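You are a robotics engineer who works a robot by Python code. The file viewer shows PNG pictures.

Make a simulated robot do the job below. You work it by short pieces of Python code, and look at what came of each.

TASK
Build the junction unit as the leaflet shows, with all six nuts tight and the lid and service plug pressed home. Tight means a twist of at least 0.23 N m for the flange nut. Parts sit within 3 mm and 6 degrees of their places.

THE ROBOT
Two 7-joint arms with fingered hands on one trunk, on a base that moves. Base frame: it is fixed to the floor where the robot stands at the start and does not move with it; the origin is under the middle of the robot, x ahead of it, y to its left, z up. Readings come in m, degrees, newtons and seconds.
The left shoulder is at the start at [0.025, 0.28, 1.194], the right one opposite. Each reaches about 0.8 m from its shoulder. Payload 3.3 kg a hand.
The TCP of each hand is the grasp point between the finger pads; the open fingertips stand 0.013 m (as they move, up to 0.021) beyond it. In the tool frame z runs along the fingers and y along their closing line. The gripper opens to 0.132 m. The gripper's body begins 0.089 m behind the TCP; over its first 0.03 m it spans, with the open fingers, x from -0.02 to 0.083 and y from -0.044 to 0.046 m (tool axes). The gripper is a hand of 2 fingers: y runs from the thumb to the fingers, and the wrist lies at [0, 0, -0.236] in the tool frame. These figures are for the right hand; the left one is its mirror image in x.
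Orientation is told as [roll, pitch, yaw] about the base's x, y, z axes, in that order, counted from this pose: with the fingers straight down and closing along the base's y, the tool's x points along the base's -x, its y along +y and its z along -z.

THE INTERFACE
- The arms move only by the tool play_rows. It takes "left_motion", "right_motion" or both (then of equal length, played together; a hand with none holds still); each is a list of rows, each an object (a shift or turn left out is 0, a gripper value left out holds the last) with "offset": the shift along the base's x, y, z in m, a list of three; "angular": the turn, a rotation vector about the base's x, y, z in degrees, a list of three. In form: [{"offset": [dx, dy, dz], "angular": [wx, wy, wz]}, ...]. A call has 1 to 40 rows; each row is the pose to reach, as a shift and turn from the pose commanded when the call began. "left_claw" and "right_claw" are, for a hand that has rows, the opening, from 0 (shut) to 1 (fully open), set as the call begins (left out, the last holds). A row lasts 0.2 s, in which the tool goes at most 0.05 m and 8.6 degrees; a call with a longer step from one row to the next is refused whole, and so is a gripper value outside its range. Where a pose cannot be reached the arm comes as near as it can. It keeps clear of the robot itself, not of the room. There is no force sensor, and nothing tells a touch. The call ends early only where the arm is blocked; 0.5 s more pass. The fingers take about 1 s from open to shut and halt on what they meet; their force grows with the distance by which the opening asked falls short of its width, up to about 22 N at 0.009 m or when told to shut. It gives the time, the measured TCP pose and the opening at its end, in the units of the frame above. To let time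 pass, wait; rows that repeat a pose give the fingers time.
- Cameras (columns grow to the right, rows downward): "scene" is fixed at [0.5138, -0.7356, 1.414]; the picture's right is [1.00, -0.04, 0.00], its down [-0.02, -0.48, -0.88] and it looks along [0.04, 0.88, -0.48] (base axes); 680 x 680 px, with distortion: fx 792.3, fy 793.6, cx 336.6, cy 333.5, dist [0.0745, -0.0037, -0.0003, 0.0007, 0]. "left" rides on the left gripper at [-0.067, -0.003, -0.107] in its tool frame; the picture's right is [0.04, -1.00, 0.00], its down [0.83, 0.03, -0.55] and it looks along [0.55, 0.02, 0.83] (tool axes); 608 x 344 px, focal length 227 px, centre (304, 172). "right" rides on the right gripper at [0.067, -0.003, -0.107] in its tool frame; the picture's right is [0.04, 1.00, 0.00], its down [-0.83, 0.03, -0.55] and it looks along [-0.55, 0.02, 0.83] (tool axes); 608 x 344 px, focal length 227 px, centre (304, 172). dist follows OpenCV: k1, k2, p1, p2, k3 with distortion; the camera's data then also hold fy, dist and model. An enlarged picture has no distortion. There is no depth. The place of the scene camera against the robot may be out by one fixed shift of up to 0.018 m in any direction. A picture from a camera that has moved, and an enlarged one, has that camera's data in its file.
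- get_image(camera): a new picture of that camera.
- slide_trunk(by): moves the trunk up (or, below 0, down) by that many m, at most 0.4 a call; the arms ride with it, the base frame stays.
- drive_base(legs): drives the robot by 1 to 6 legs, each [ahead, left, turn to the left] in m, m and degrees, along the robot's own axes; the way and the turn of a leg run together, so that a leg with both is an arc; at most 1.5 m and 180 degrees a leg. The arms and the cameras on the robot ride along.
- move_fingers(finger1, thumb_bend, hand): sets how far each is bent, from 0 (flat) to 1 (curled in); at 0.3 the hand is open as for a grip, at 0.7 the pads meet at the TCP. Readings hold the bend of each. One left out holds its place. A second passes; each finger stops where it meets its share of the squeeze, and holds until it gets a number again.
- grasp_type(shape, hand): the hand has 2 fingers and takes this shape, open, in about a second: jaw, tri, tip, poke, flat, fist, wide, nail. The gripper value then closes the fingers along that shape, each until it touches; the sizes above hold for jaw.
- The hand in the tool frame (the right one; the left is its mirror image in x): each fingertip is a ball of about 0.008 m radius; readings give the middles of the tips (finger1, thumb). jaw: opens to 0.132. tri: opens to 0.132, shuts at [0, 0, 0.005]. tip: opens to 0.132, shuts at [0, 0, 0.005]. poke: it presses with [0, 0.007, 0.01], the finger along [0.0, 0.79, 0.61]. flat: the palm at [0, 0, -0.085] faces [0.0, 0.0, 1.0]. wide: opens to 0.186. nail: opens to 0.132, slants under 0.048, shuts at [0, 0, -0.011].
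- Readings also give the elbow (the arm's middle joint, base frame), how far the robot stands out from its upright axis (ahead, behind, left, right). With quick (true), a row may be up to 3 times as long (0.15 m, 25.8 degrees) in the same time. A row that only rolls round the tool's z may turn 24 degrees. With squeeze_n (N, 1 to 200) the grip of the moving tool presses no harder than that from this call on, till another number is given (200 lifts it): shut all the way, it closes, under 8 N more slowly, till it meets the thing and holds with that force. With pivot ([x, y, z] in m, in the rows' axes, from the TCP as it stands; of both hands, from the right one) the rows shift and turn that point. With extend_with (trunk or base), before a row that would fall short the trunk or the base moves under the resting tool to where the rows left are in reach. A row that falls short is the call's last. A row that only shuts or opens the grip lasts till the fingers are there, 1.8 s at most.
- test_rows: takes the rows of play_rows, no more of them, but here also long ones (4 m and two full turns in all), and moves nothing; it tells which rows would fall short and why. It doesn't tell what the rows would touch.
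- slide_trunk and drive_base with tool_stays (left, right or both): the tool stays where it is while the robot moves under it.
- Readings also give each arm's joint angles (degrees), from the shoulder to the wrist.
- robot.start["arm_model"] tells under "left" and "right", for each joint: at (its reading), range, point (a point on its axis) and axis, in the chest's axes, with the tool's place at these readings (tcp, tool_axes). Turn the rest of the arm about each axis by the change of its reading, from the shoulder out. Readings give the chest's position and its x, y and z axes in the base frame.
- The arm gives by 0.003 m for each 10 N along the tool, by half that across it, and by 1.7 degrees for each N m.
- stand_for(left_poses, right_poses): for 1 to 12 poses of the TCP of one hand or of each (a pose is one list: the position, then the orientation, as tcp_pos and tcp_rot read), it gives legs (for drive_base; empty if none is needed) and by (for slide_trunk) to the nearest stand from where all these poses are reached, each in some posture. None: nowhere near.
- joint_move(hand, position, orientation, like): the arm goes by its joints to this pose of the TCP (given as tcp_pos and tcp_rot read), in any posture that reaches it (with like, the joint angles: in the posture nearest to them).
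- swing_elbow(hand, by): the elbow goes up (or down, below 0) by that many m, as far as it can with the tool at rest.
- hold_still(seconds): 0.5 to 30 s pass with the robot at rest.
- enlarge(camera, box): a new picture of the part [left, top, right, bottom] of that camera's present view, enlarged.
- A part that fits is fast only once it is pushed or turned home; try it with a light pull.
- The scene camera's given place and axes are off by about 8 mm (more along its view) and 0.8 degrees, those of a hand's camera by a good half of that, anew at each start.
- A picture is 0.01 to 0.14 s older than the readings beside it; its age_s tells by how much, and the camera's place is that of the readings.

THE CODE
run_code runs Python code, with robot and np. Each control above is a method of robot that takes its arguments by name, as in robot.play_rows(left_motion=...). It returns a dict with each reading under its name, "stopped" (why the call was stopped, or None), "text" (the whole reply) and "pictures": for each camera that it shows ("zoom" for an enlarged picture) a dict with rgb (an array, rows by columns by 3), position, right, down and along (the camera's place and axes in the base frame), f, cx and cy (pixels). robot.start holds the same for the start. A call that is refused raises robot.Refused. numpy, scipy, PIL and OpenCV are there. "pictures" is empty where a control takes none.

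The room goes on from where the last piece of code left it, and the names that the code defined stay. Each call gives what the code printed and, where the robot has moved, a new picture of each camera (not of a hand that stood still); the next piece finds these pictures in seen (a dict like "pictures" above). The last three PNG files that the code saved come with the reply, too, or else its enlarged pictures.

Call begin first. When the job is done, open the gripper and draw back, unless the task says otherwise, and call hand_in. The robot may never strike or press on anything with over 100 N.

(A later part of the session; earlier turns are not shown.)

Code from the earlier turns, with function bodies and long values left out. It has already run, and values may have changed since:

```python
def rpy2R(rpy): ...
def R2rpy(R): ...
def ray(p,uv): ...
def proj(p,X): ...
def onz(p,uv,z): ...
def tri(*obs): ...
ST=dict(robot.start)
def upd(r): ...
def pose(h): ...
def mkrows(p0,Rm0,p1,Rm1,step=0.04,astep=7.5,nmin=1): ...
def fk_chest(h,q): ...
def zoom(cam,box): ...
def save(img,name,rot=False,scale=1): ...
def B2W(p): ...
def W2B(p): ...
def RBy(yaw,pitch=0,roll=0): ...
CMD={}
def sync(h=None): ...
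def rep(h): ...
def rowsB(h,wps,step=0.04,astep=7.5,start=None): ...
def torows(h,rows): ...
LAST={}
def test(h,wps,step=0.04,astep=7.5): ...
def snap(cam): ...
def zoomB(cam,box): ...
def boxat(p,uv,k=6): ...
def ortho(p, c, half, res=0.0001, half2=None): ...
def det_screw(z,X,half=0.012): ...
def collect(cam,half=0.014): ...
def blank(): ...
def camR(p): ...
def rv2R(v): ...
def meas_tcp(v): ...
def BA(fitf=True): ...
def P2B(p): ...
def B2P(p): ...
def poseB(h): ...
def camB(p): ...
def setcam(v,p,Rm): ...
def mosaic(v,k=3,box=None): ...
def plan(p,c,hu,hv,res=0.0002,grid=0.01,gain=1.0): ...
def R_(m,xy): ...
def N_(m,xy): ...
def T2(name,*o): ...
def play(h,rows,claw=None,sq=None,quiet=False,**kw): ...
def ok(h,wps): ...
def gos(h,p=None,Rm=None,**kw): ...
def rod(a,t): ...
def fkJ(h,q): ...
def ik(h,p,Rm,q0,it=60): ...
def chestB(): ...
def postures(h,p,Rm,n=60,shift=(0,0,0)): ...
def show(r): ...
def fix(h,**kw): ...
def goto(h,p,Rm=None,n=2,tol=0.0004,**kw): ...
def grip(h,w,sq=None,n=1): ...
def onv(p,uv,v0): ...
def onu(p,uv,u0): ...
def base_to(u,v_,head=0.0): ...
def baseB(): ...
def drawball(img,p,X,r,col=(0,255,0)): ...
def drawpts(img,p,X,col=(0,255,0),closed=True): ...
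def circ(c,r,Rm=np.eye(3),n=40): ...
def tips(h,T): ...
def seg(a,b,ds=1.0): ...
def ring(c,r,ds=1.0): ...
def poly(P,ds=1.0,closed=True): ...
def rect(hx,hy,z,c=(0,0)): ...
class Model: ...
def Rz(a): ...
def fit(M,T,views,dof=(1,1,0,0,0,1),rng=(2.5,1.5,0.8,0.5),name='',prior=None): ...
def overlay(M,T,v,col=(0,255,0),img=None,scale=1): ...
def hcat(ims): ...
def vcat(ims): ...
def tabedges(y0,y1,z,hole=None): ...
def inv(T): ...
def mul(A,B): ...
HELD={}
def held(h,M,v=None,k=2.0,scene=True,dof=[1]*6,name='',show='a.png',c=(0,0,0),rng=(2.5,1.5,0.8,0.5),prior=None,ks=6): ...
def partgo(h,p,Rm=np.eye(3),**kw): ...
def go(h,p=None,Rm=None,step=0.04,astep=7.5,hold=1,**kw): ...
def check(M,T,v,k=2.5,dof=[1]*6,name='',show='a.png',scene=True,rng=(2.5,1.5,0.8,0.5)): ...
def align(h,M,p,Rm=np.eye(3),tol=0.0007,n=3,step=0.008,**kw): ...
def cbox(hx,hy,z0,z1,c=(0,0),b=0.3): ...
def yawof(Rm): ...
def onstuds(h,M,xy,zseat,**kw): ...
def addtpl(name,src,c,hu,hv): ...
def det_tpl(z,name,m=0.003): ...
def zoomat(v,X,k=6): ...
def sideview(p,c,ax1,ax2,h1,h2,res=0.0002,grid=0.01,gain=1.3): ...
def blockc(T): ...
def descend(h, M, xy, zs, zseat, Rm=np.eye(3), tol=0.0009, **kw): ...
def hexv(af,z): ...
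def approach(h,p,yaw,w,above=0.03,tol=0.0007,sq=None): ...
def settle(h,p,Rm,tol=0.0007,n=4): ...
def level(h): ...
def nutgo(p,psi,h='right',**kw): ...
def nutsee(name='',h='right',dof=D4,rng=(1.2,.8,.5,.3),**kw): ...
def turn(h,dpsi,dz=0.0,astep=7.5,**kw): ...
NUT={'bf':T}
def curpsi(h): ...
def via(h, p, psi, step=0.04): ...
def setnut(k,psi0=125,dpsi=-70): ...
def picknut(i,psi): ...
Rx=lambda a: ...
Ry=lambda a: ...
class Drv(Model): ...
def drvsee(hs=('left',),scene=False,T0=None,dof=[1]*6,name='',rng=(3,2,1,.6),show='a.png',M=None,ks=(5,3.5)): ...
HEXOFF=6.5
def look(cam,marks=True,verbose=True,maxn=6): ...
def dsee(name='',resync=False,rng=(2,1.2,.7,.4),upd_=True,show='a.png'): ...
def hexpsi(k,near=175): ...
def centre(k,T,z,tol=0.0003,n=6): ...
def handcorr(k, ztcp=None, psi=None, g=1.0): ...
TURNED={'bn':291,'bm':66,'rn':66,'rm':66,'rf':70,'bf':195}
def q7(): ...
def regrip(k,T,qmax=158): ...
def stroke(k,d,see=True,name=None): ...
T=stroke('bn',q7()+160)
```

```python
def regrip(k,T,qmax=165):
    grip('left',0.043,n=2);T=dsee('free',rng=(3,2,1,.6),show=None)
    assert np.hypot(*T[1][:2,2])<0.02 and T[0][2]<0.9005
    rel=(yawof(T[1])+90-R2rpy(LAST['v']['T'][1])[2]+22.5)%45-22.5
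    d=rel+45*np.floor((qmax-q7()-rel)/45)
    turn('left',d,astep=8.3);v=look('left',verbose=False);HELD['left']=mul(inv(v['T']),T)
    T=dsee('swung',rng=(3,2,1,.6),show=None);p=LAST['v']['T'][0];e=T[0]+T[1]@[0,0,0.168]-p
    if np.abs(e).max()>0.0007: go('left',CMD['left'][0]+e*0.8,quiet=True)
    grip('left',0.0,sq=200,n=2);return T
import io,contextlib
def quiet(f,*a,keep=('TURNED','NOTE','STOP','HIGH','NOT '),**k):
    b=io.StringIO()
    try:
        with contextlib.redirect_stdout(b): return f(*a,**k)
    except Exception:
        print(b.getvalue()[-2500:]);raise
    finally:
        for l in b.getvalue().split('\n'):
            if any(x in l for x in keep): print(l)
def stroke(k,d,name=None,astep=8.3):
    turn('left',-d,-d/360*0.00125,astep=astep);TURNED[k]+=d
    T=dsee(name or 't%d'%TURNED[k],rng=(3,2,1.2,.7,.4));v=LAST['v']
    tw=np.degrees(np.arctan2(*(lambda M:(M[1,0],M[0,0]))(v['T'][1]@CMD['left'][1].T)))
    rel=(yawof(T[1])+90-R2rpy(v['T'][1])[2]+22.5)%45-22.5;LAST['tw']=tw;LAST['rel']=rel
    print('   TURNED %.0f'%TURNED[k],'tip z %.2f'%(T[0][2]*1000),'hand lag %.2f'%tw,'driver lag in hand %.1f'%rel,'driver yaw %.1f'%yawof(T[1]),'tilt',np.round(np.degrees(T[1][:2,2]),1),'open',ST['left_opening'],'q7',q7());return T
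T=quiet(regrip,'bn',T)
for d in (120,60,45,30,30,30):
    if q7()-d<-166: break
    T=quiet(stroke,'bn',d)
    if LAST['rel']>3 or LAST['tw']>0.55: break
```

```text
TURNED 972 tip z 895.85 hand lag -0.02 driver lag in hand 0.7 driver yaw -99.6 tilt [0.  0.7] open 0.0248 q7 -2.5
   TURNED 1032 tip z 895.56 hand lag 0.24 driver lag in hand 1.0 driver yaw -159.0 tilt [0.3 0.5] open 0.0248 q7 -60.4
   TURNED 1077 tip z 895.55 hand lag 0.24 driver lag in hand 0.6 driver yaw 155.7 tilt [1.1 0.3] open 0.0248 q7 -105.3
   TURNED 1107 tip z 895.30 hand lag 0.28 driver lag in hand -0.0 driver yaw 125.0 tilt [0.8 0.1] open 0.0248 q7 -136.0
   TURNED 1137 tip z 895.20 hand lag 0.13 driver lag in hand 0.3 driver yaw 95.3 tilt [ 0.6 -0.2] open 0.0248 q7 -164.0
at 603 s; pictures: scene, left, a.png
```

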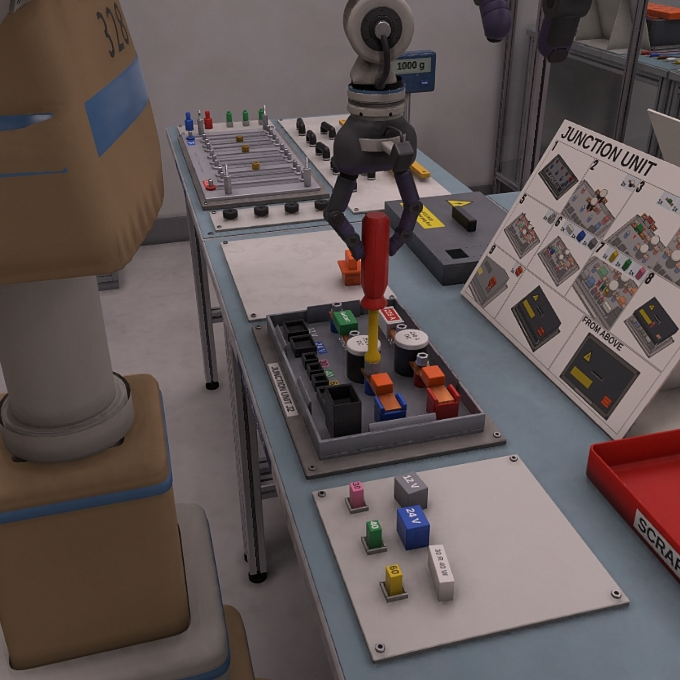

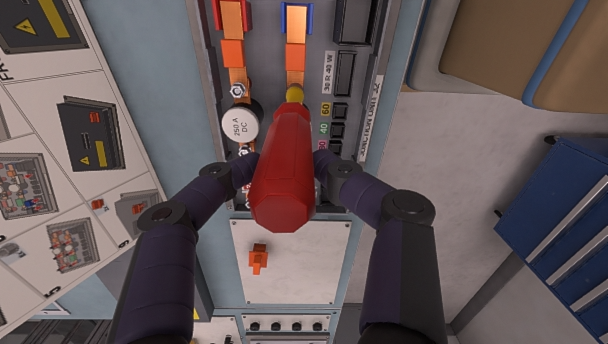

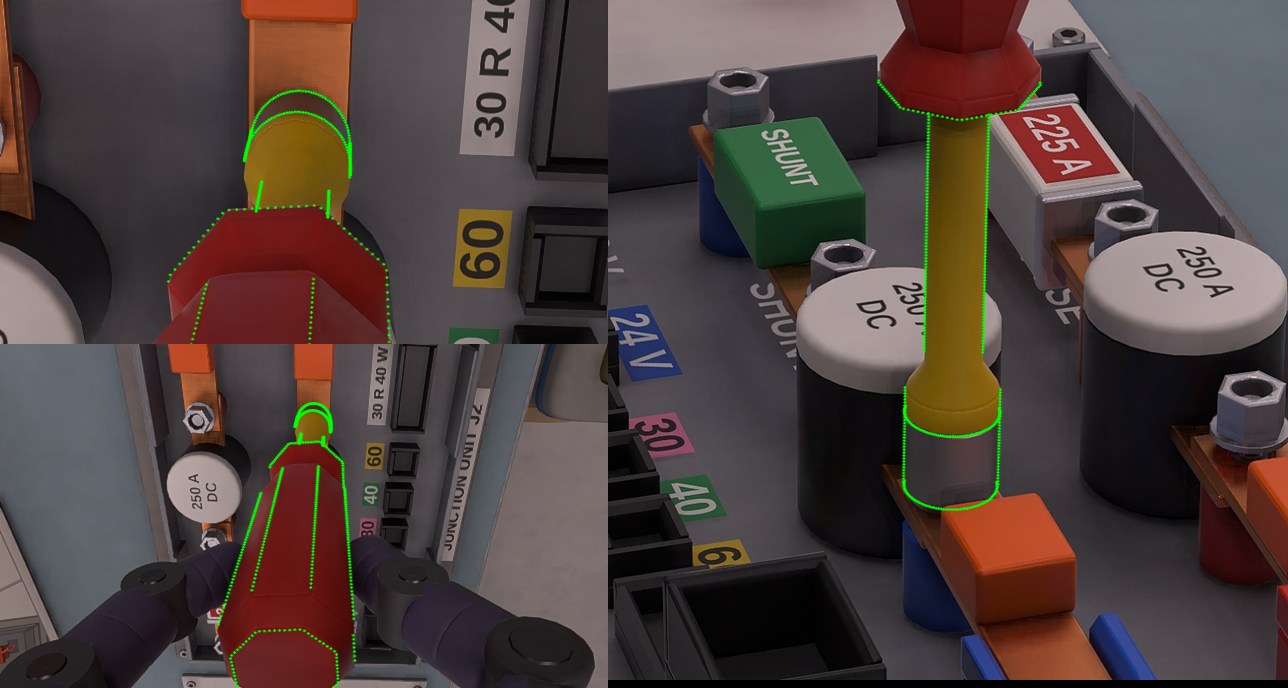

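```python
T=quiet(regrip,'bn',T)
for d in (60,45,30,30,30,30,30,30,30):
    if q7()-d<-166: break
    T=quiet(stroke,'bn',d)
    if LAST['rel']>3 or LAST['tw']>0.55: break
```

```text
TURNED 1197 tip z 895.10 hand lag 0.12 driver lag in hand 0.4 driver yaw 35.8 tilt [ 0.7 -0.5] open 0.0256 q7 84.3
   TURNED 1242 tip z 894.84 hand lag 0.19 driver lag in hand -1.1 driver yaw -10.6 tilt [ 0.2 -0.3] open 0.0254 q7 42.1
   TURNED 1272 tip z 894.78 hand lag 0.30 driver lag in hand -1.4 driver yaw -40.8 tilt [-0.  -0.5] open 0.0254 q7 14.0
   TURNED 1302 tip z 894.64 hand lag 0.14 driver lag in hand -0.7 driver yaw -70.2 tilt [-0.1 -0.3] open 0.0254 q7 -14.7
   TURNED 1332 tip z 894.49 hand lag 0.12 driver lag in hand 2.1 driver yaw -97.5 tilt [-0.1  0. ] open 0.0254 q7 -45.5
   TURNED 1362 tip z 894.44 hand lag 0.19 driver lag in hand 2.0 driver yaw -127.5 tilt [0.1 0. ] open 0.0254 q7 -74.9
   TURNED 1392 tip z 894.51 hand lag 0.06 driver lag in hand 1.0 driver yaw -158.7 tilt [ 0.5 -0.2] open 0.0254 q7 -106.1
   TURNED 1422 tip z 894.34 hand lag 0.38 driver lag in hand 1.7 driver yaw 172.4 tilt [-0.  0.] open 0.0254 q7 -135.0
   TURNED 1452 tip z 894.13 hand lag 0.49 driver lag in hand 3.3 driver yaw 144.1 tilt [0.2 0.1] open 0.0254 q7 -162.6
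at 626 s; pictures: scene, a.png
```

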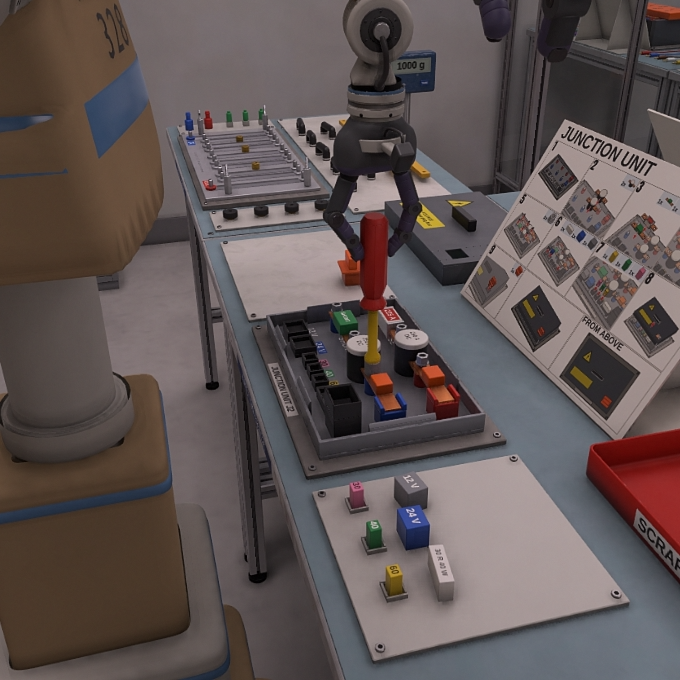

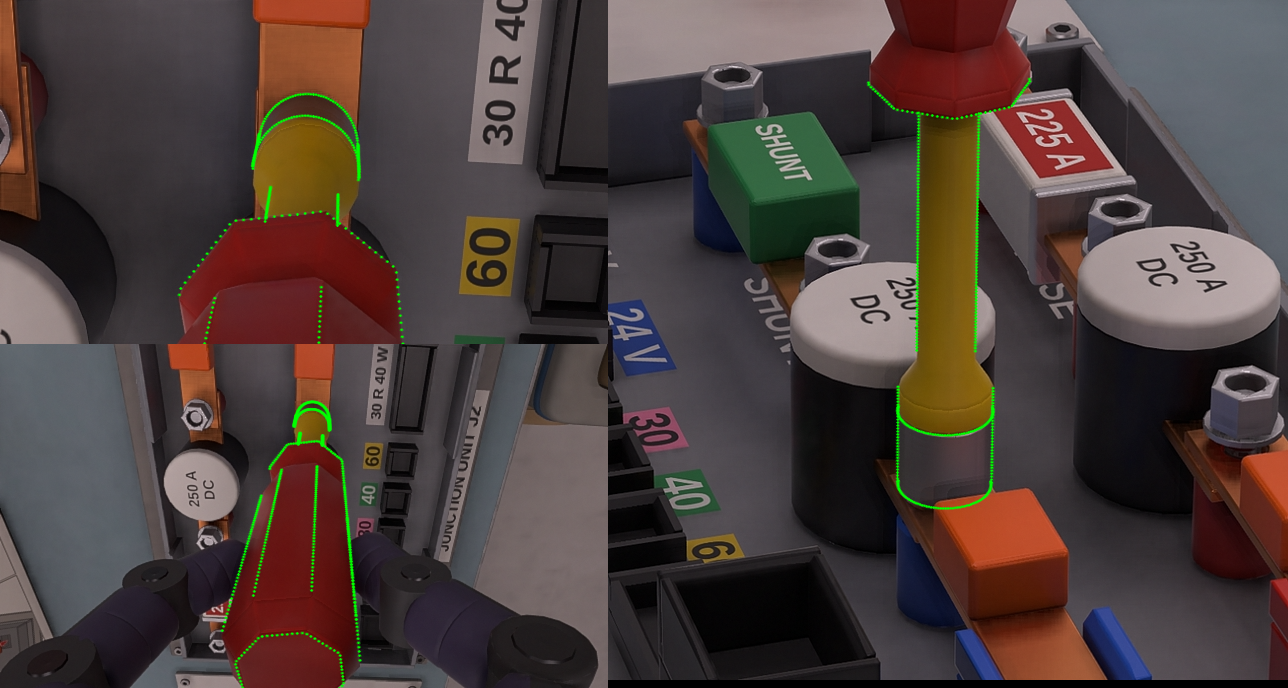

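```python
T=quiet(regrip,'bn',T,qmax=110,keep=('loc','fit'))
for d in (10,15,15,15,15,15,15):
    T=quiet(stroke,'bn',d,astep=4)
    if LAST['rel']>10 or LAST['tw']>0.9: break
```

```text
loc l t30R,t60,t40,U2,U4,L1 p [  -4.4  -50.2 1062. ] rpy [ -0.14   0.11 -84.44] vs read [-0.2 -0.1  0.5] vs cmd [-1.   0.9  0.1] res 0.8
fit free [ -3.99 -49.87 893.99] rpy [  0.09   0.05 145.83] n [289, 556, 391] med 0.09
loc l t40,t60,t30R,U1,R2,L3 p [  -3.4  -51.3 1061.5] rpy [ -0.3    0.05 146.01] vs read [-0.5  0.8 -0.3] vs cmd [-0.  -0.2 -0.3] res 0.5
fit swung [ -4.04 -50.04 894.19] rpy [ -0.01  -0.06 145.28] n [295, 507, 391] med 0.09
   TURNED 1462 tip z 894.17 hand lag 0.69 driver lag in hand 2.5 driver yaw 138.8 tilt [-0. -0.] open 0.0257 q7 47.8
   TURNED 1477 tip z 894.35 hand lag 0.86 driver lag in hand 3.0 driver yaw 124.4 tilt [-0.1  0.1] open 0.0257 q7 33.9
   TURNED 1492 tip z 894.17 hand lag 0.82 driver lag in hand 3.9 driver yaw 110.3 tilt [-0.1  0. ] open 0.0258 q7 19.9
   TURNED 1507 tip z 894.20 hand lag 1.28 driver lag in hand 4.6 driver yaw 96.4 tilt [-0.2 -0. ] open 0.0258 q7 5.9
at 640 s; pictures: scene, left, a.png
```

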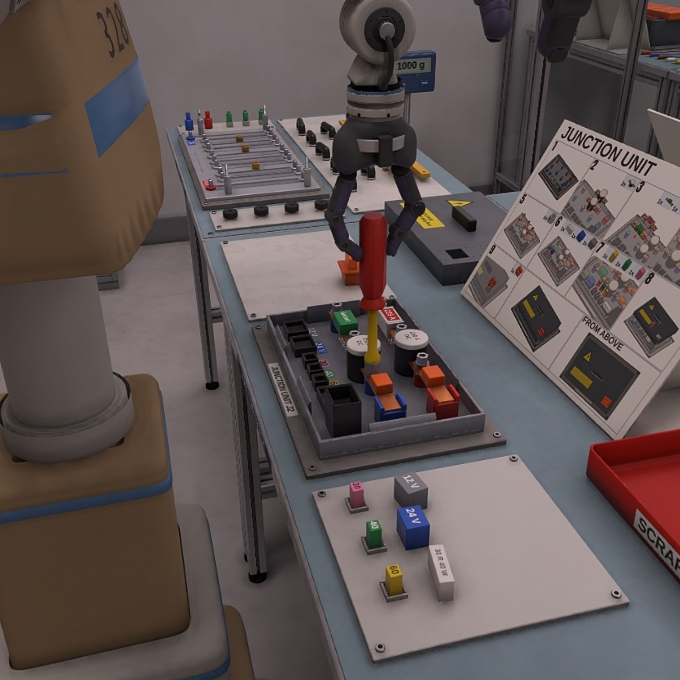

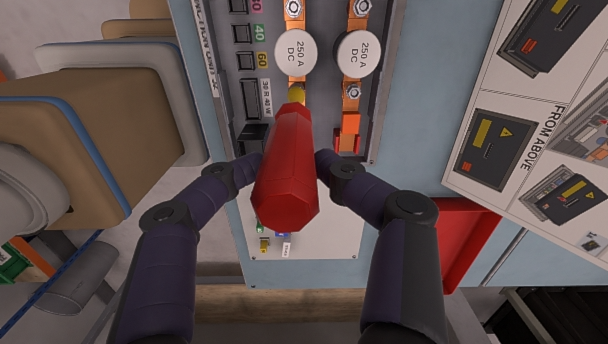

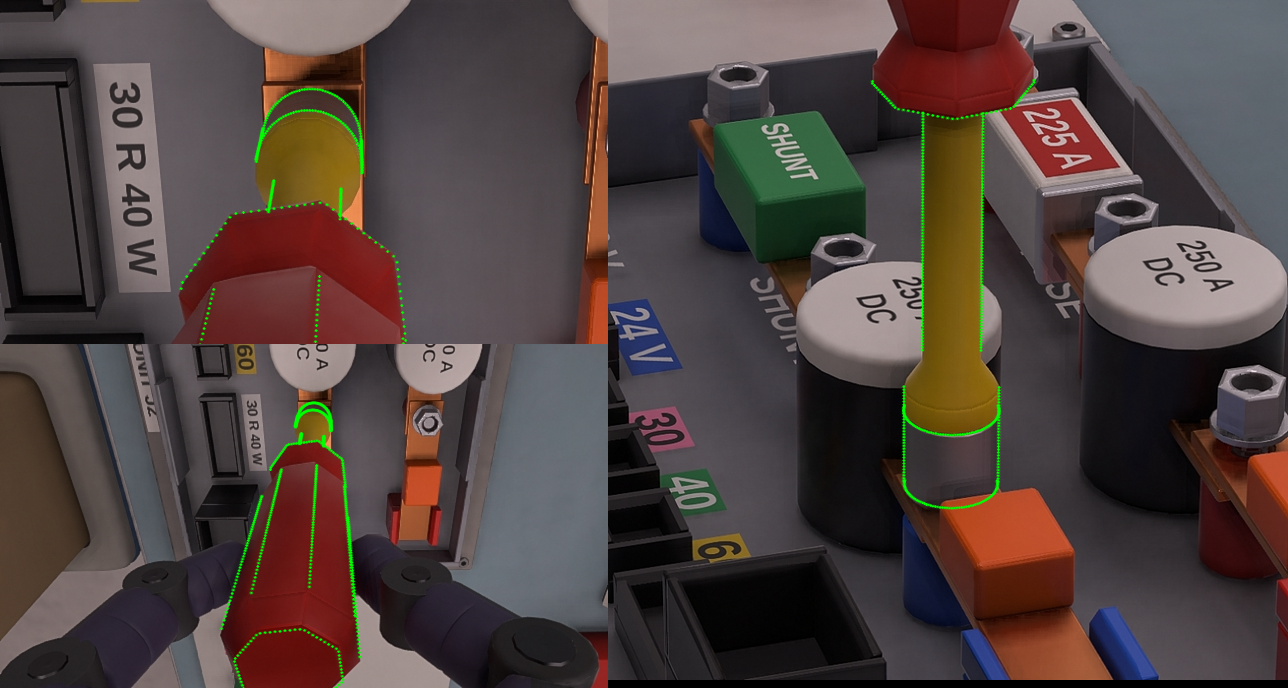

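```python
def yawlag():
    v=look('left',verbose=False);M=v['T'][1]@CMD['left'][1].T;return np.degrees(np.arctan2(M[1,0],M[0,0]))
a=yawlag();y0=yawof(T[1])
grip('left',0.043,n=2);b=yawlag();T=quiet(dsee,'free',rng=(3,2,1,.6),keep=('fit',))
print('lag loaded %.2f released %.2f -> %.2f N m'%(a,b,(a-b)/1.7),'driver yaw',y0,yawof(T[1]))
```

```text
open 0.0441 [0.57, 0.56] [[0.0002, 0.0297, 0.0047], [-0.0003, -0.0305, 0.0037]]
fit free [ -3.95 -50.   894.1 ] rpy [-0.   -0.16 98.65] n [305, 554, 389] med 0.09
lag loaded 1.28 released 0.42 -> 0.50 N m driver yaw 96.43274065637904 98.65062076577641
at 641 s; pictures: scene, left, a.png
```

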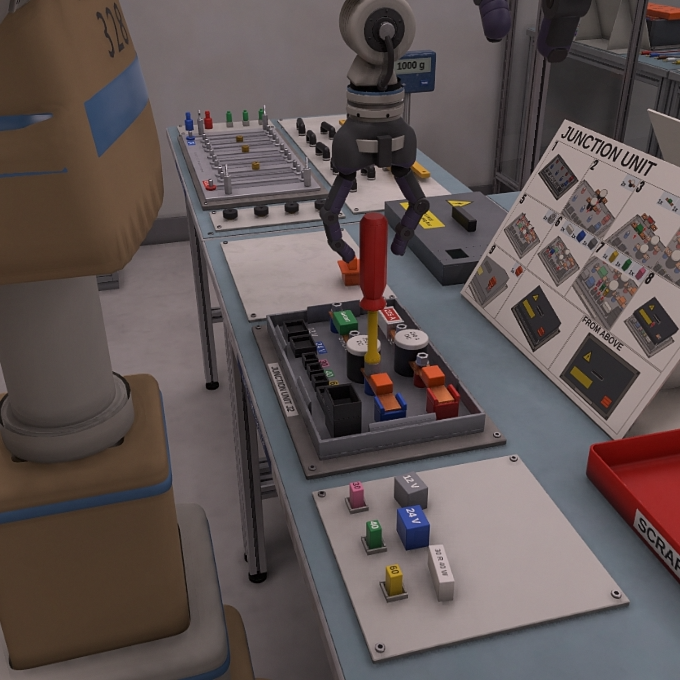

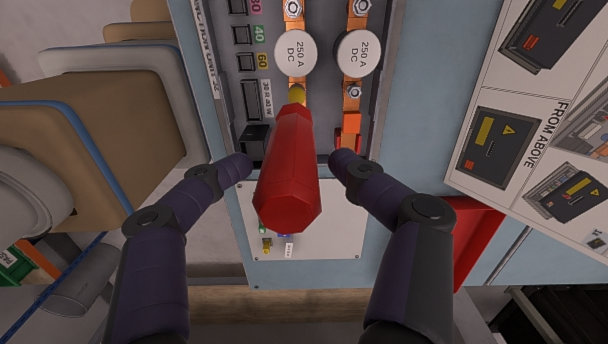

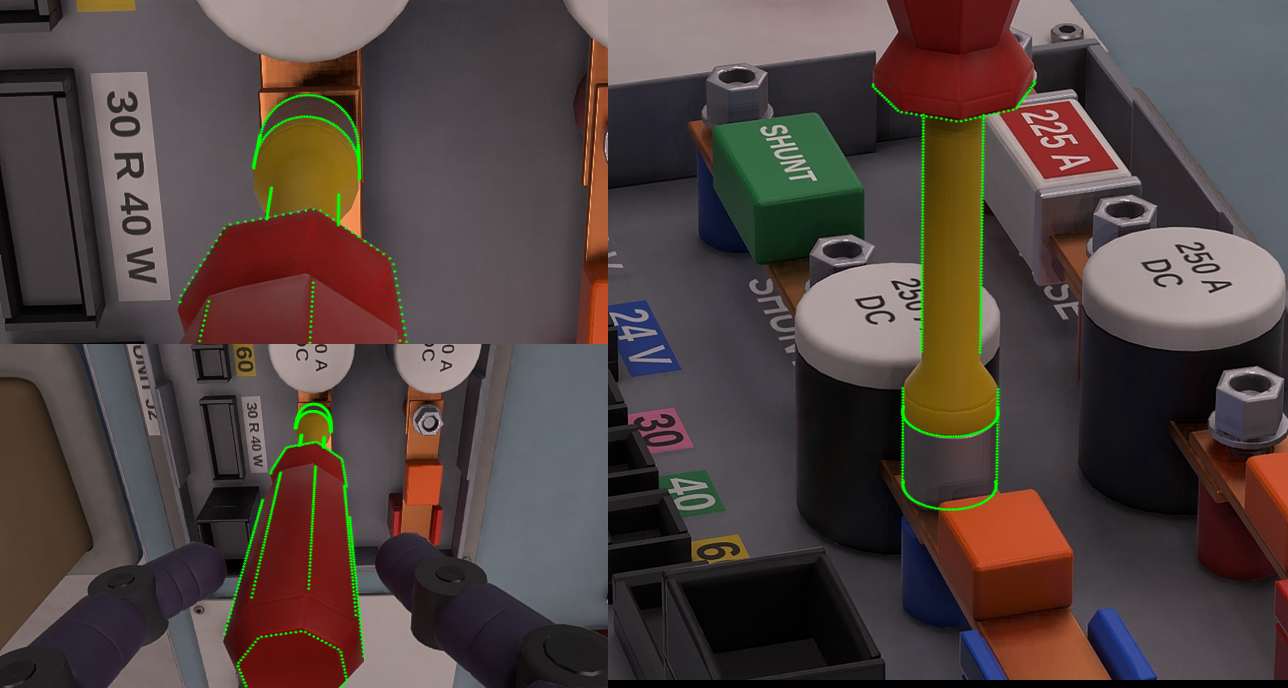

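```python
TORQ={'bn':0.50}
def psiof(Rm): return R2rpy(Rm)[2]
def liftoff(T,psi_t=185):
    # the fingers are open: swing to the wanted side, grip on flats, lift
    cur=psiof(LAST['v']['T'][1]);rel=(yawof(T[1])+90-cur+22.5)%45-22.5
    want=(psi_t-95)-q7();d=rel+45*np.round((want-rel)/45)
    turn('left',d,astep=8.3);v=look('left',verbose=False);HELD['left']=mul(inv(v['T']),T)
    T=dsee('swung',rng=(3,2,1,.6),show=None);p,Rm=LAST['v']['T'];e=T[0]+T[1]@[0,0,0.168]-p
    if np.abs(e).max()>0.0007: go('left',CMD['left'][0]+e*0.8,quiet=True)
    grip('left',0.0,sq=200,n=2)
    go('left',CMD['left'][0]+[0,0,0.014],step=0.002,quiet=True);go('left',CMD['left'][0]+[0,0,0.03],step=0.01,quiet=True)
    T=dsee('lifted',True,rng=(4,3,2,1,.6));print('LIFTED tip',np.round(T[0]*1000,1),np.round(HELD['left'][0]*1000,1));assert T[0][2]>0.93
    return T
def nutlook(k,name=''):
    v=look('left',verbose=False);vs=[zoomat(v,NUT[k][0],6),zoomat(look('scene'),NUT[k][0],6)];return vs
def puton(k,T):
    a0=yawof(NUT[k][1])-HEXOFF;best=None
    for j in range(6):
        ps=psiof(mul((np.zeros(3),Rz(a0+60*j)),inv(HELD['left']))[1])%360
        if best is None or abs(ps-190)<abs(best[1]-190): best=(a0+60*j,ps)
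    Rd=Rz(best[0]);xy=NUT[k][0][:2];zt=NUT[k][0][2]
    partgo('left',[*xy,0.94],Rd,step=0.02);T=dsee('over',True,rng=(4,3,2,1,.6))
    partgo('left',[*xy,0.917],Rd,step=0.008);T=dsee('near',True)
    for attempt in range(4):
        T,good=centre(k,T,zt+0.002)
        go('left',CMD['left'][0]+[0,0,zt-0.0025-T[0][2]],step=0.001,quiet=True);T=dsee('try')
        print('TRY',k,good,'tip',np.round((T[0]-NUT[k][0])*1000,2),'yaw err %.1f'%((yawof(T[1])-a0+30)%60-30))
        if T[0][2]<zt-0.0011: break
        go('left',CMD['left'][0]+[0,0,0.005],step=0.002,quiet=True);T=dsee('back',True)
    else: raise RuntimeError('socket will not go on')
    go('left',CMD['left'][0]+[0,0,-0.0035],step=0.001,quiet=True);T=dsee('down')
    assert T[0][2]<zt-0.004
    handcorr(k,zt-0.0088+HELD['left'][0][2]);T=dsee('seated');print('SEATED',k,np.round(T[0]*1000,2),'q7',q7());return T
KEEP=('TURNED','NOTE','STOP','LIFTED','TRY','SEATED','TORQUE')
T=quiet(liftoff,T,keep=KEEP)
T=quiet(puton,'rn',T,keep=KEEP)
```

```text
LIFTED tip [ -2.6 -48.4 937.6] [  0.5   0.2 167.3]
TRY rn False tip [ 0.2  -0.06 -2.26] yaw err -0.2
SEATED rn [ 62.17 -50.28 898.75] q7 68.8
at 658 s; pictures: scene, left, a.png
```

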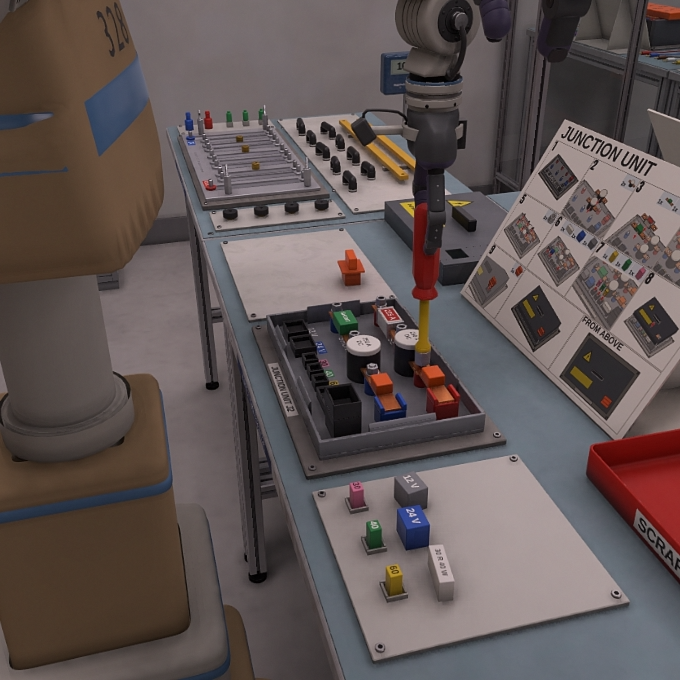

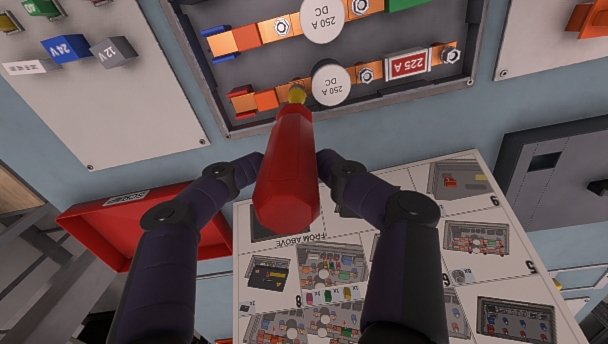

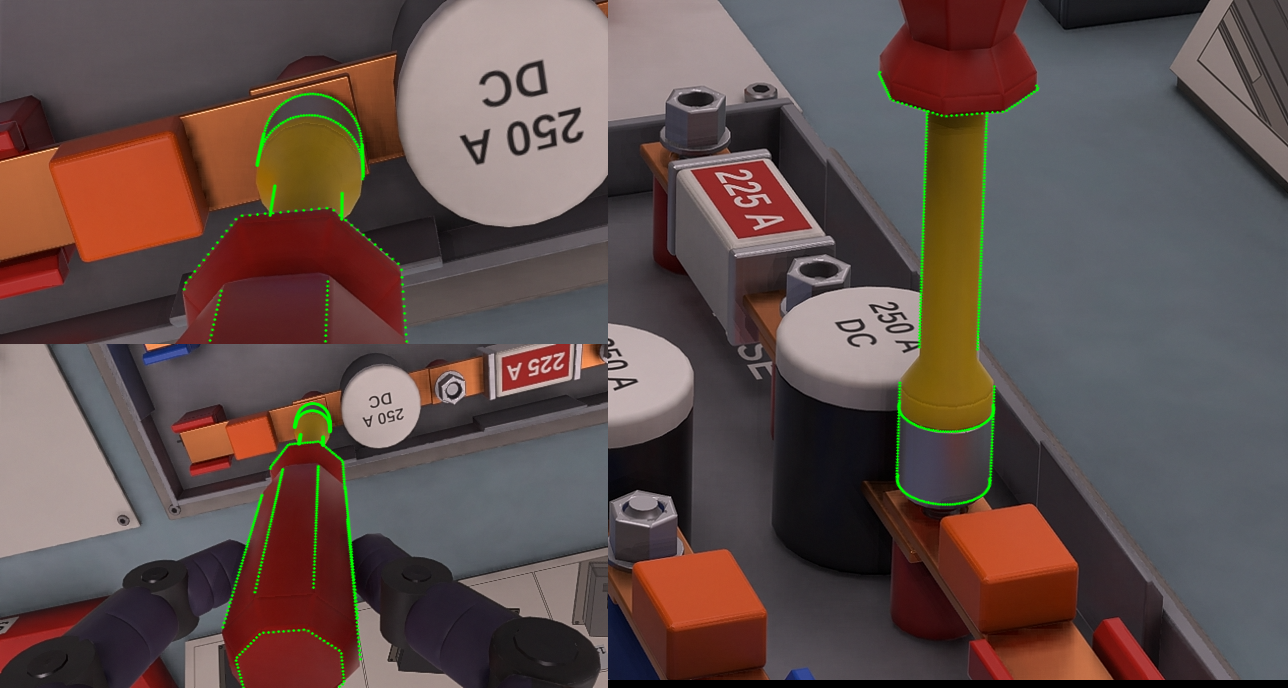

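```python
def rundown(k,T,upto=1350):
    lags=[]
    while TURNED[k]<upto-1 and T[0][2]>0.8949:
        if q7()<-130: T=regrip(k,T)
        d=min(q7()+160,upto-TURNED[k],max(30,(T[0][2]-0.8947)/0.00125*360))
        T=stroke(k,d);lags.append(LAST['tw'])
        assert abs(LAST['rel'])<4 and np.hypot(*T[1][:2,2])<0.045
    LAST['base']=float(np.median(lags));return T
def tighten(k,T,want=0.36):
    base=LAST['base']
    if q7()<20: T=regrip(k,T,qmax=130)
    for i in range(16):
        if q7()<-135: T=regrip(k,T,qmax=130)
        ex=LAST['tw']-base if i else 0
        T=stroke(k,30 if ex<0.25 else 15,astep=4);ex=LAST['tw']-base
        if ex>0.68 or LAST['rel']>7:
            a=yawlag();grip('left',0.043,n=2);b=yawlag();T=dsee('free',rng=(3,2,1,.6))
            TORQ[k]=(a-b)/1.7;print('TORQUE',k,'lag loaded %.2f released %.2f base %.2f -> %.2f N m'%(a,b,base,TORQ[k]),'tip z %.2f'%(T[0][2]*1000))
            if TORQ[k]>=want: return T
            T=regrip(k,T,qmax=max(q7()+22,60));LAST['tw']=base+0.5
    raise RuntimeError('not tight yet')
T=quiet(rundown,'rn',T,keep=KEEP)
T=quiet(tighten,'rn',T,keep=KEEP)
```

```text
TURNED 295 tip z 897.92 hand lag -0.44 driver lag in hand 2.1 driver yaw -147.3 tilt [-0.2 -0.1] open 0.0264 q7 -151.7
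   TURNED 560 tip z 897.34 hand lag -0.53 driver lag in hand -0.3 driver yaw -53.4 tilt [1.2 0.3] open 0.025 q7 -145.9
   TURNED 832 tip z 896.21 hand lag -0.37 driver lag in hand 0.7 driver yaw 36.7 tilt [0.8 0.3] open 0.0258 q7 -146.3
   TURNED 1104 tip z 895.67 hand lag -0.36 driver lag in hand 1.0 driver yaw 125.3 tilt [0.4 0.1] open 0.0261 q7 -147.3
   TURNED 1168 tip z 895.06 hand lag -0.28 driver lag in hand 1.0 driver yaw 62.5 tilt [ 0.2 -0.7] open 0.0265 q7 52.1
   TURNED 1273 tip z 895.23 hand lag -0.30 driver lag in hand 1.3 driver yaw -41.3 tilt [-0.1  0.3] open 0.0265 q7 -47.3
   TURNED 1350 tip z 894.34 hand lag -0.60 driver lag in hand 1.1 driver yaw -119.3 tilt [0.6 0.5] open 0.0264 q7 -125.5
   TURNED 1380 tip z 894.33 hand lag -0.53 driver lag in hand 0.6 driver yaw -148.2 tilt [ 0.  -0.3] open 0.0271 q7 63.9
   TURNED 1410 tip z 894.54 hand lag -0.24 driver lag in hand 0.7 driver yaw -177.7 tilt [-0.2 -0.2] open 0.0268 q7 38.5
   TURNED 1440 tip z 894.72 hand lag -0.08 driver lag in hand 2.3 driver yaw 154.0 tilt [-0.2 -0.2] open 0.0263 q7 11.6
   TURNED 1455 tip z 894.73 hand lag 0.11 driver lag in hand 3.0 driver yaw 140.0 tilt [-0.2 -0.2] open 0.0264 q7 -2.8
   TURNED 1470 tip z 894.71 hand lag 0.22 driver lag in hand 4.4 driver yaw 126.5 tilt [0.  0.1] open 0.0265 q7 -19.1
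   TURNED 1485 tip z 894.66 hand lag 0.27 driver lag in hand 5.9 driver yaw 113.0 tilt [ 0.1 -0.1] open 0.0265 q7 -33.4
   TURNED 1500 tip z 894.65 hand lag 0.56 driver lag in hand 4.9 driver yaw 97.3 tilt [0.1 0.2] open 0.0268 q7 -47.9
TORQUE rn lag loaded 0.56 released -0.14 base -0.37 -> 0.41 N m tip z 894.04
at 756 s; pictures: scene, left, a.png
```

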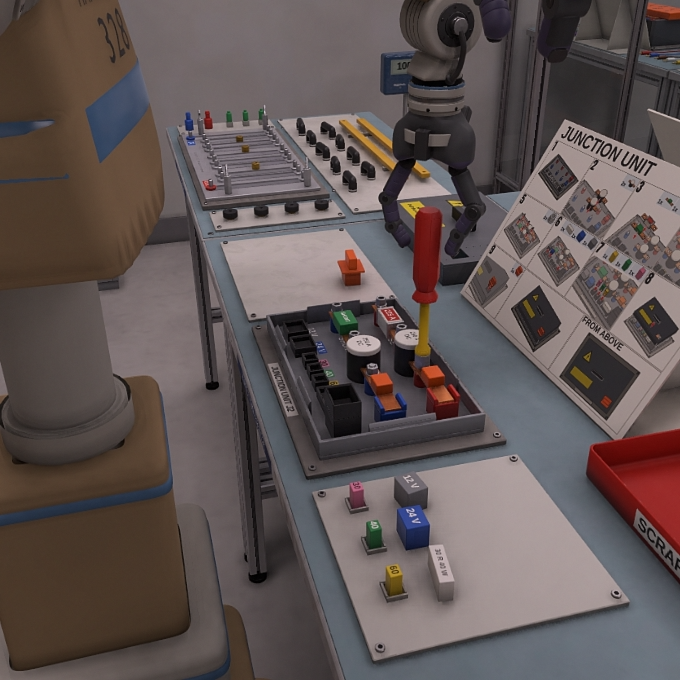

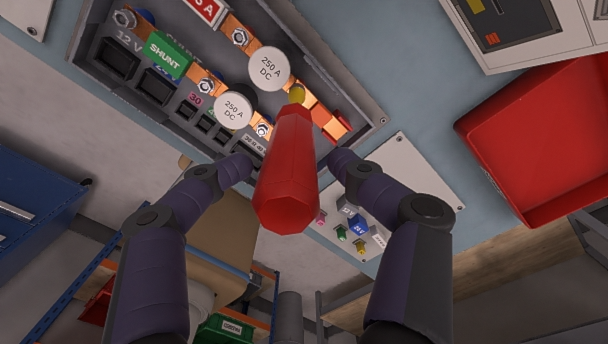

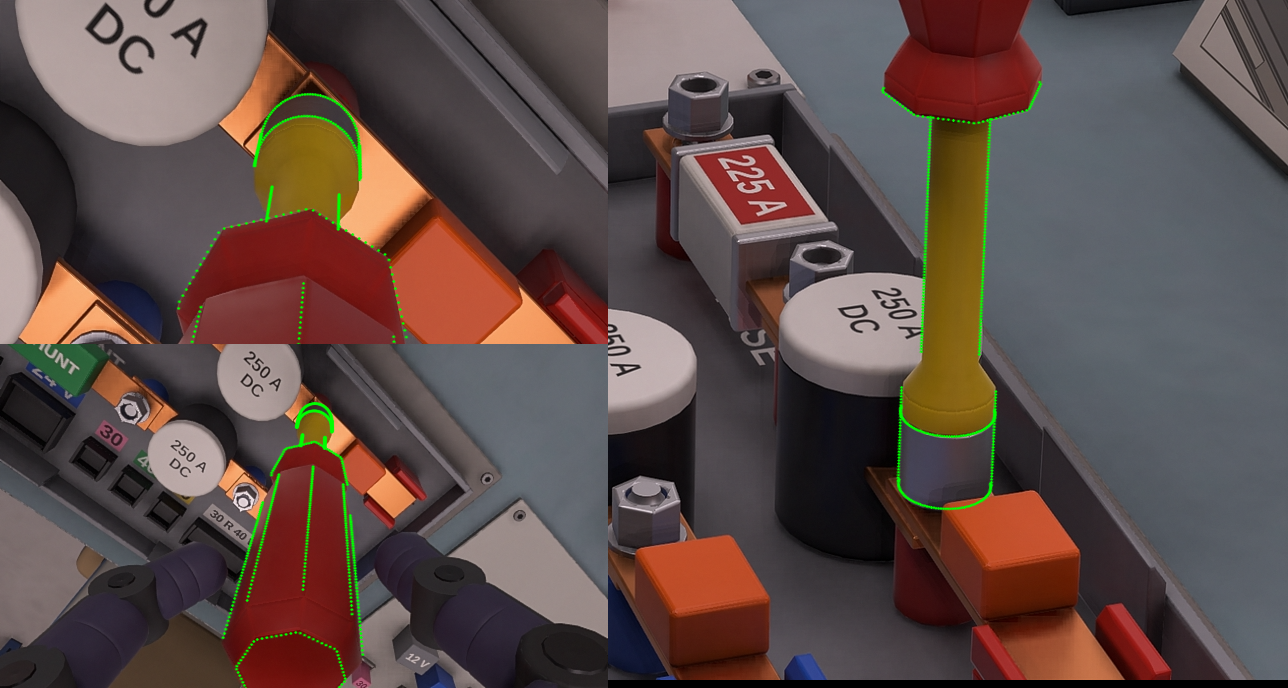

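```python
T=quiet(liftoff,T,keep=KEEP)
T=quiet(puton,'rm',T,keep=KEEP)
```

```text
LIFTED tip [ 62.  -50.9 938.9] [ -0.1  -0.2 167.8]
TRY rm False tip [-0.35 -0.23 -3.4 ] yaw err -0.2
SEATED rm [ 62.1   30.39 898.9 ] q7 65.8
at 775 s; pictures: scene, left, a.png
```

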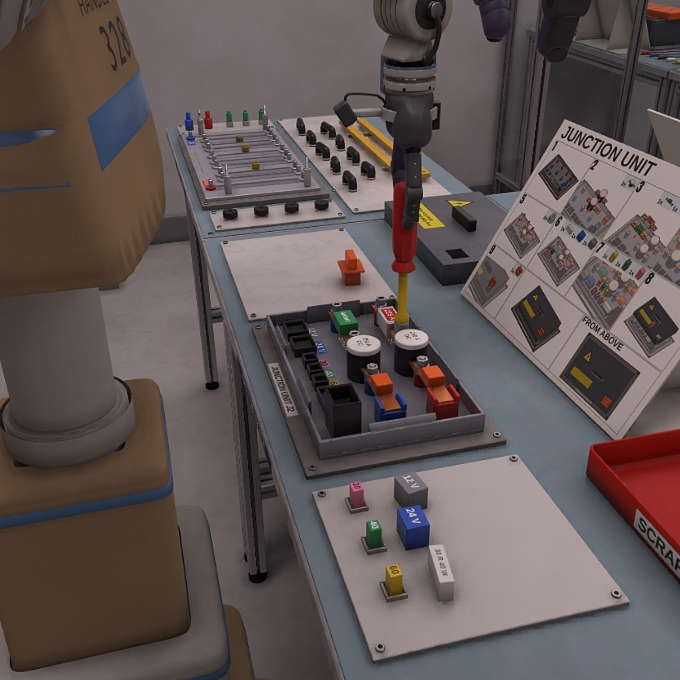

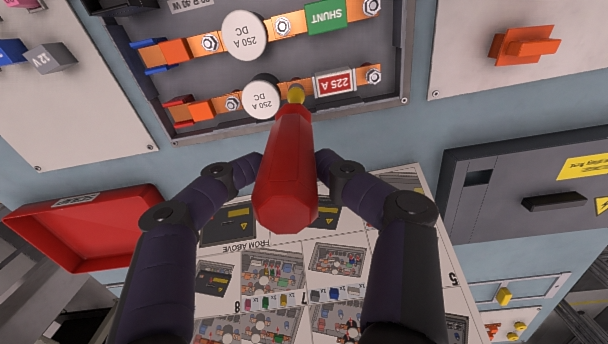

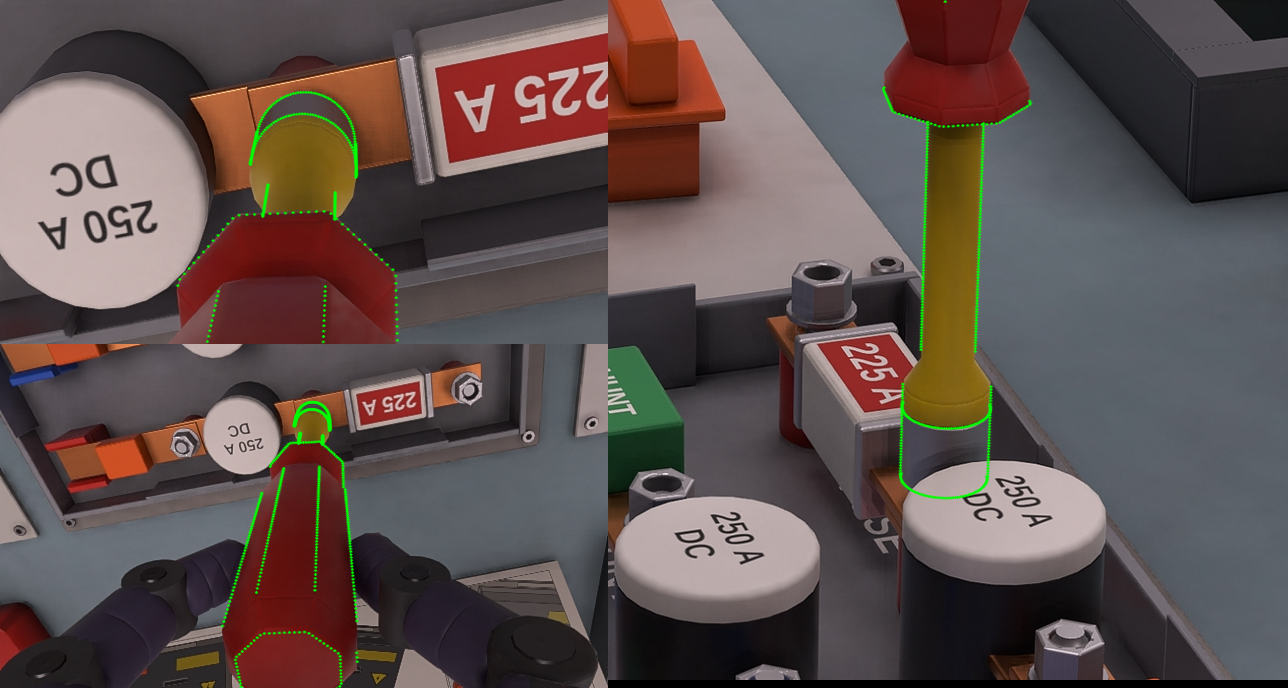

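```python
T=quiet(rundown,'rm',T,keep=KEEP); T=quiet(tighten,'rm',T,keep=KEEP)
print(TURNED,TORQ)
```

```text
   TURNED 292 tip z 899.59 hand lag 0.01 driver lag in hand -0.6 driver yaw -144.7 tilt [0.  0.1] open 0.0261 q7 -153.4
   TURNED 603 tip z 897.02 hand lag -0.01 driver lag in hand 0.8 driver yaw -95.2 tilt [ 0.3 -0.2] open 0.0271 q7 -150.1
   TURNED 874 tip z 896.49 hand lag 0.09 driver lag in hand -0.2 driver yaw -6.1 tilt [0.7 0. ] open 0.0246 q7 -150.2
   TURNED 1146 tip z 895.85 hand lag 0.09 driver lag in hand 0.3 driver yaw 84.2 tilt [ 0.2 -0.3] open 0.0264 q7 -150.6
   TURNED 1203 tip z 896.17 hand lag 0.12 driver lag in hand 1.0 driver yaw 28.2 tilt [ 0.1 -0.7] open 0.0248 q7 57.2
   TURNED 1350 tip z 895.22 hand lag 0.22 driver lag in hand 1.5 driver yaw -118.4 tilt [0.3 0.4] open 0.0247 q7 -86.2
   TURNED 1380 tip z 894.93 hand lag 0.27 driver lag in hand 0.4 driver yaw -147.1 tilt [ 0.1 -0.4] open 0.0258 q7 59.5
   TURNED 1410 tip z 895.07 hand lag 0.23 driver lag in hand 0.4 driver yaw -177.1 tilt [-0.  -0.8] open 0.0258 q7 31.9
   TURNED 1440 tip z 894.90 hand lag 0.74 driver lag in hand 0.2 driver yaw 153.1 tilt [-0.5 -0.3] open 0.0258 q7 5.6
   TURNED 1455 tip z 894.98 hand lag 0.50 driver lag in hand 1.0 driver yaw 138.7 tilt [-0.4 -0.4] open 0.0257 q7 -9.5
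   TURNED 1470 tip z 894.90 hand lag 0.61 driver lag in hand 2.0 driver yaw 124.9 tilt [-0.3 -0.3] open 0.0257 q7 -25.4
   TURNED 1485 tip z 894.96 hand lag 0.62 driver lag in hand 2.8 driver yaw 110.6 tilt [-0.3 -0.1] open 0.0257 q7 -38.8
   TURNED 1500 tip z 894.87 hand lag 0.84 driver lag in hand 3.8 driver yaw 96.8 tilt [-0.2 -0.1] open 0.0257 q7 -55.0
TORQUE rm lag loaded 0.84 released 0.19 base 0.09 -> 0.39 N m tip z 894.10
{'bn': 1506.6, 'bm': 66, 'rn': np.float64(1500.0), 'rm': np.float64(1500.0), 'rf': 70, 'bf': 195} {'bn': 0.5, 'rn': np.float64(0.41412726680671), 'rm': np.float64(0.38518057538976413)}
at 871 s; pictures: scene, left, a.png
```

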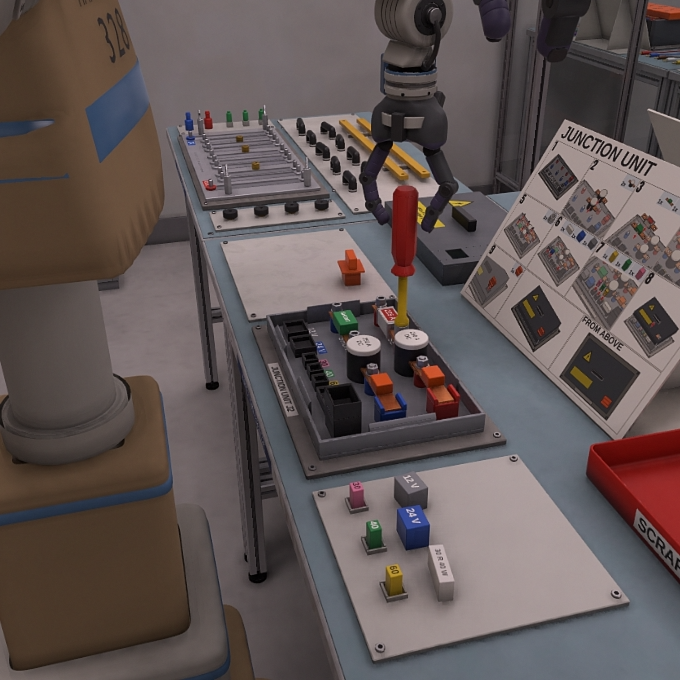

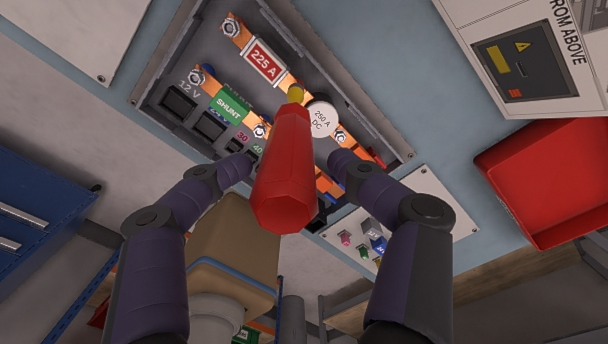

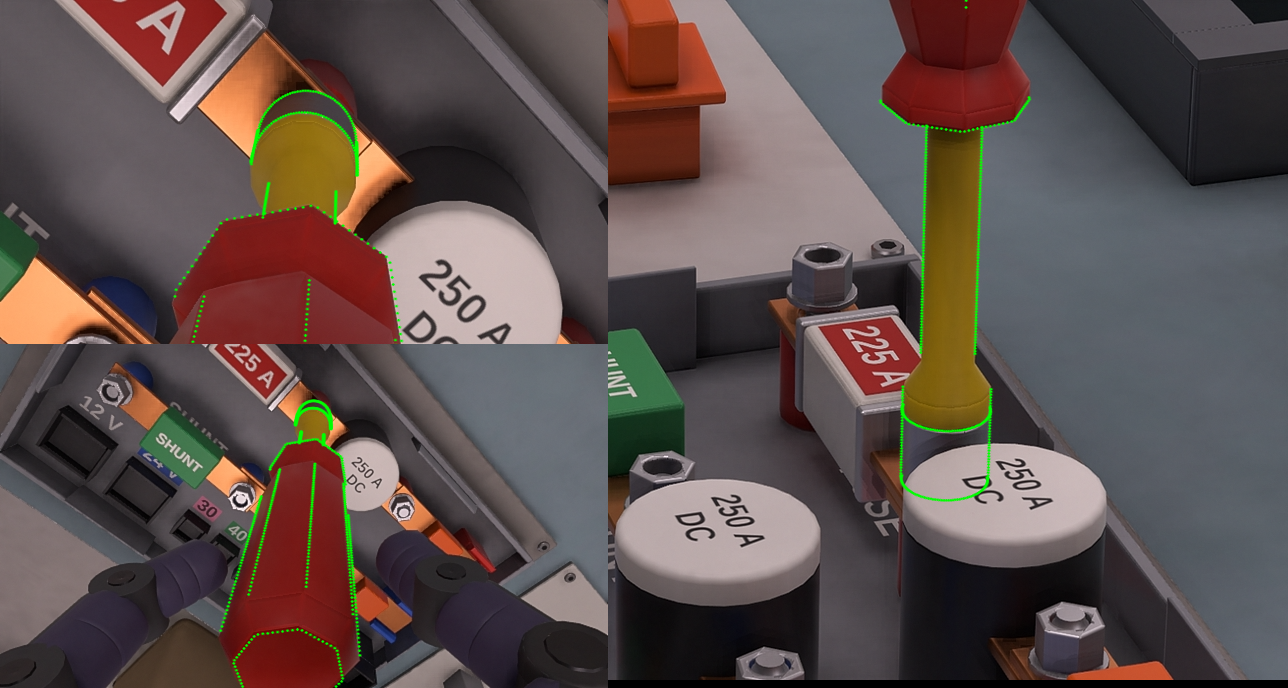

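```python
T=quiet(liftoff,T,keep=KEEP); T=quiet(puton,'rf',T,keep=KEEP)
```

```text
LIFTED tip [ 61.1  28.7 939.2] [  0.7   1.2 167.2]
TRY rf True tip [-0.16  0.21 -0.49] yaw err 0.2
TRY rf True tip [-0.19 -0.45 -1.22] yaw err 0.3
SEATED rf [ 61.91 119.75 899.02] q7 54.0
at 896 s; pictures: scene, left, a.png
```

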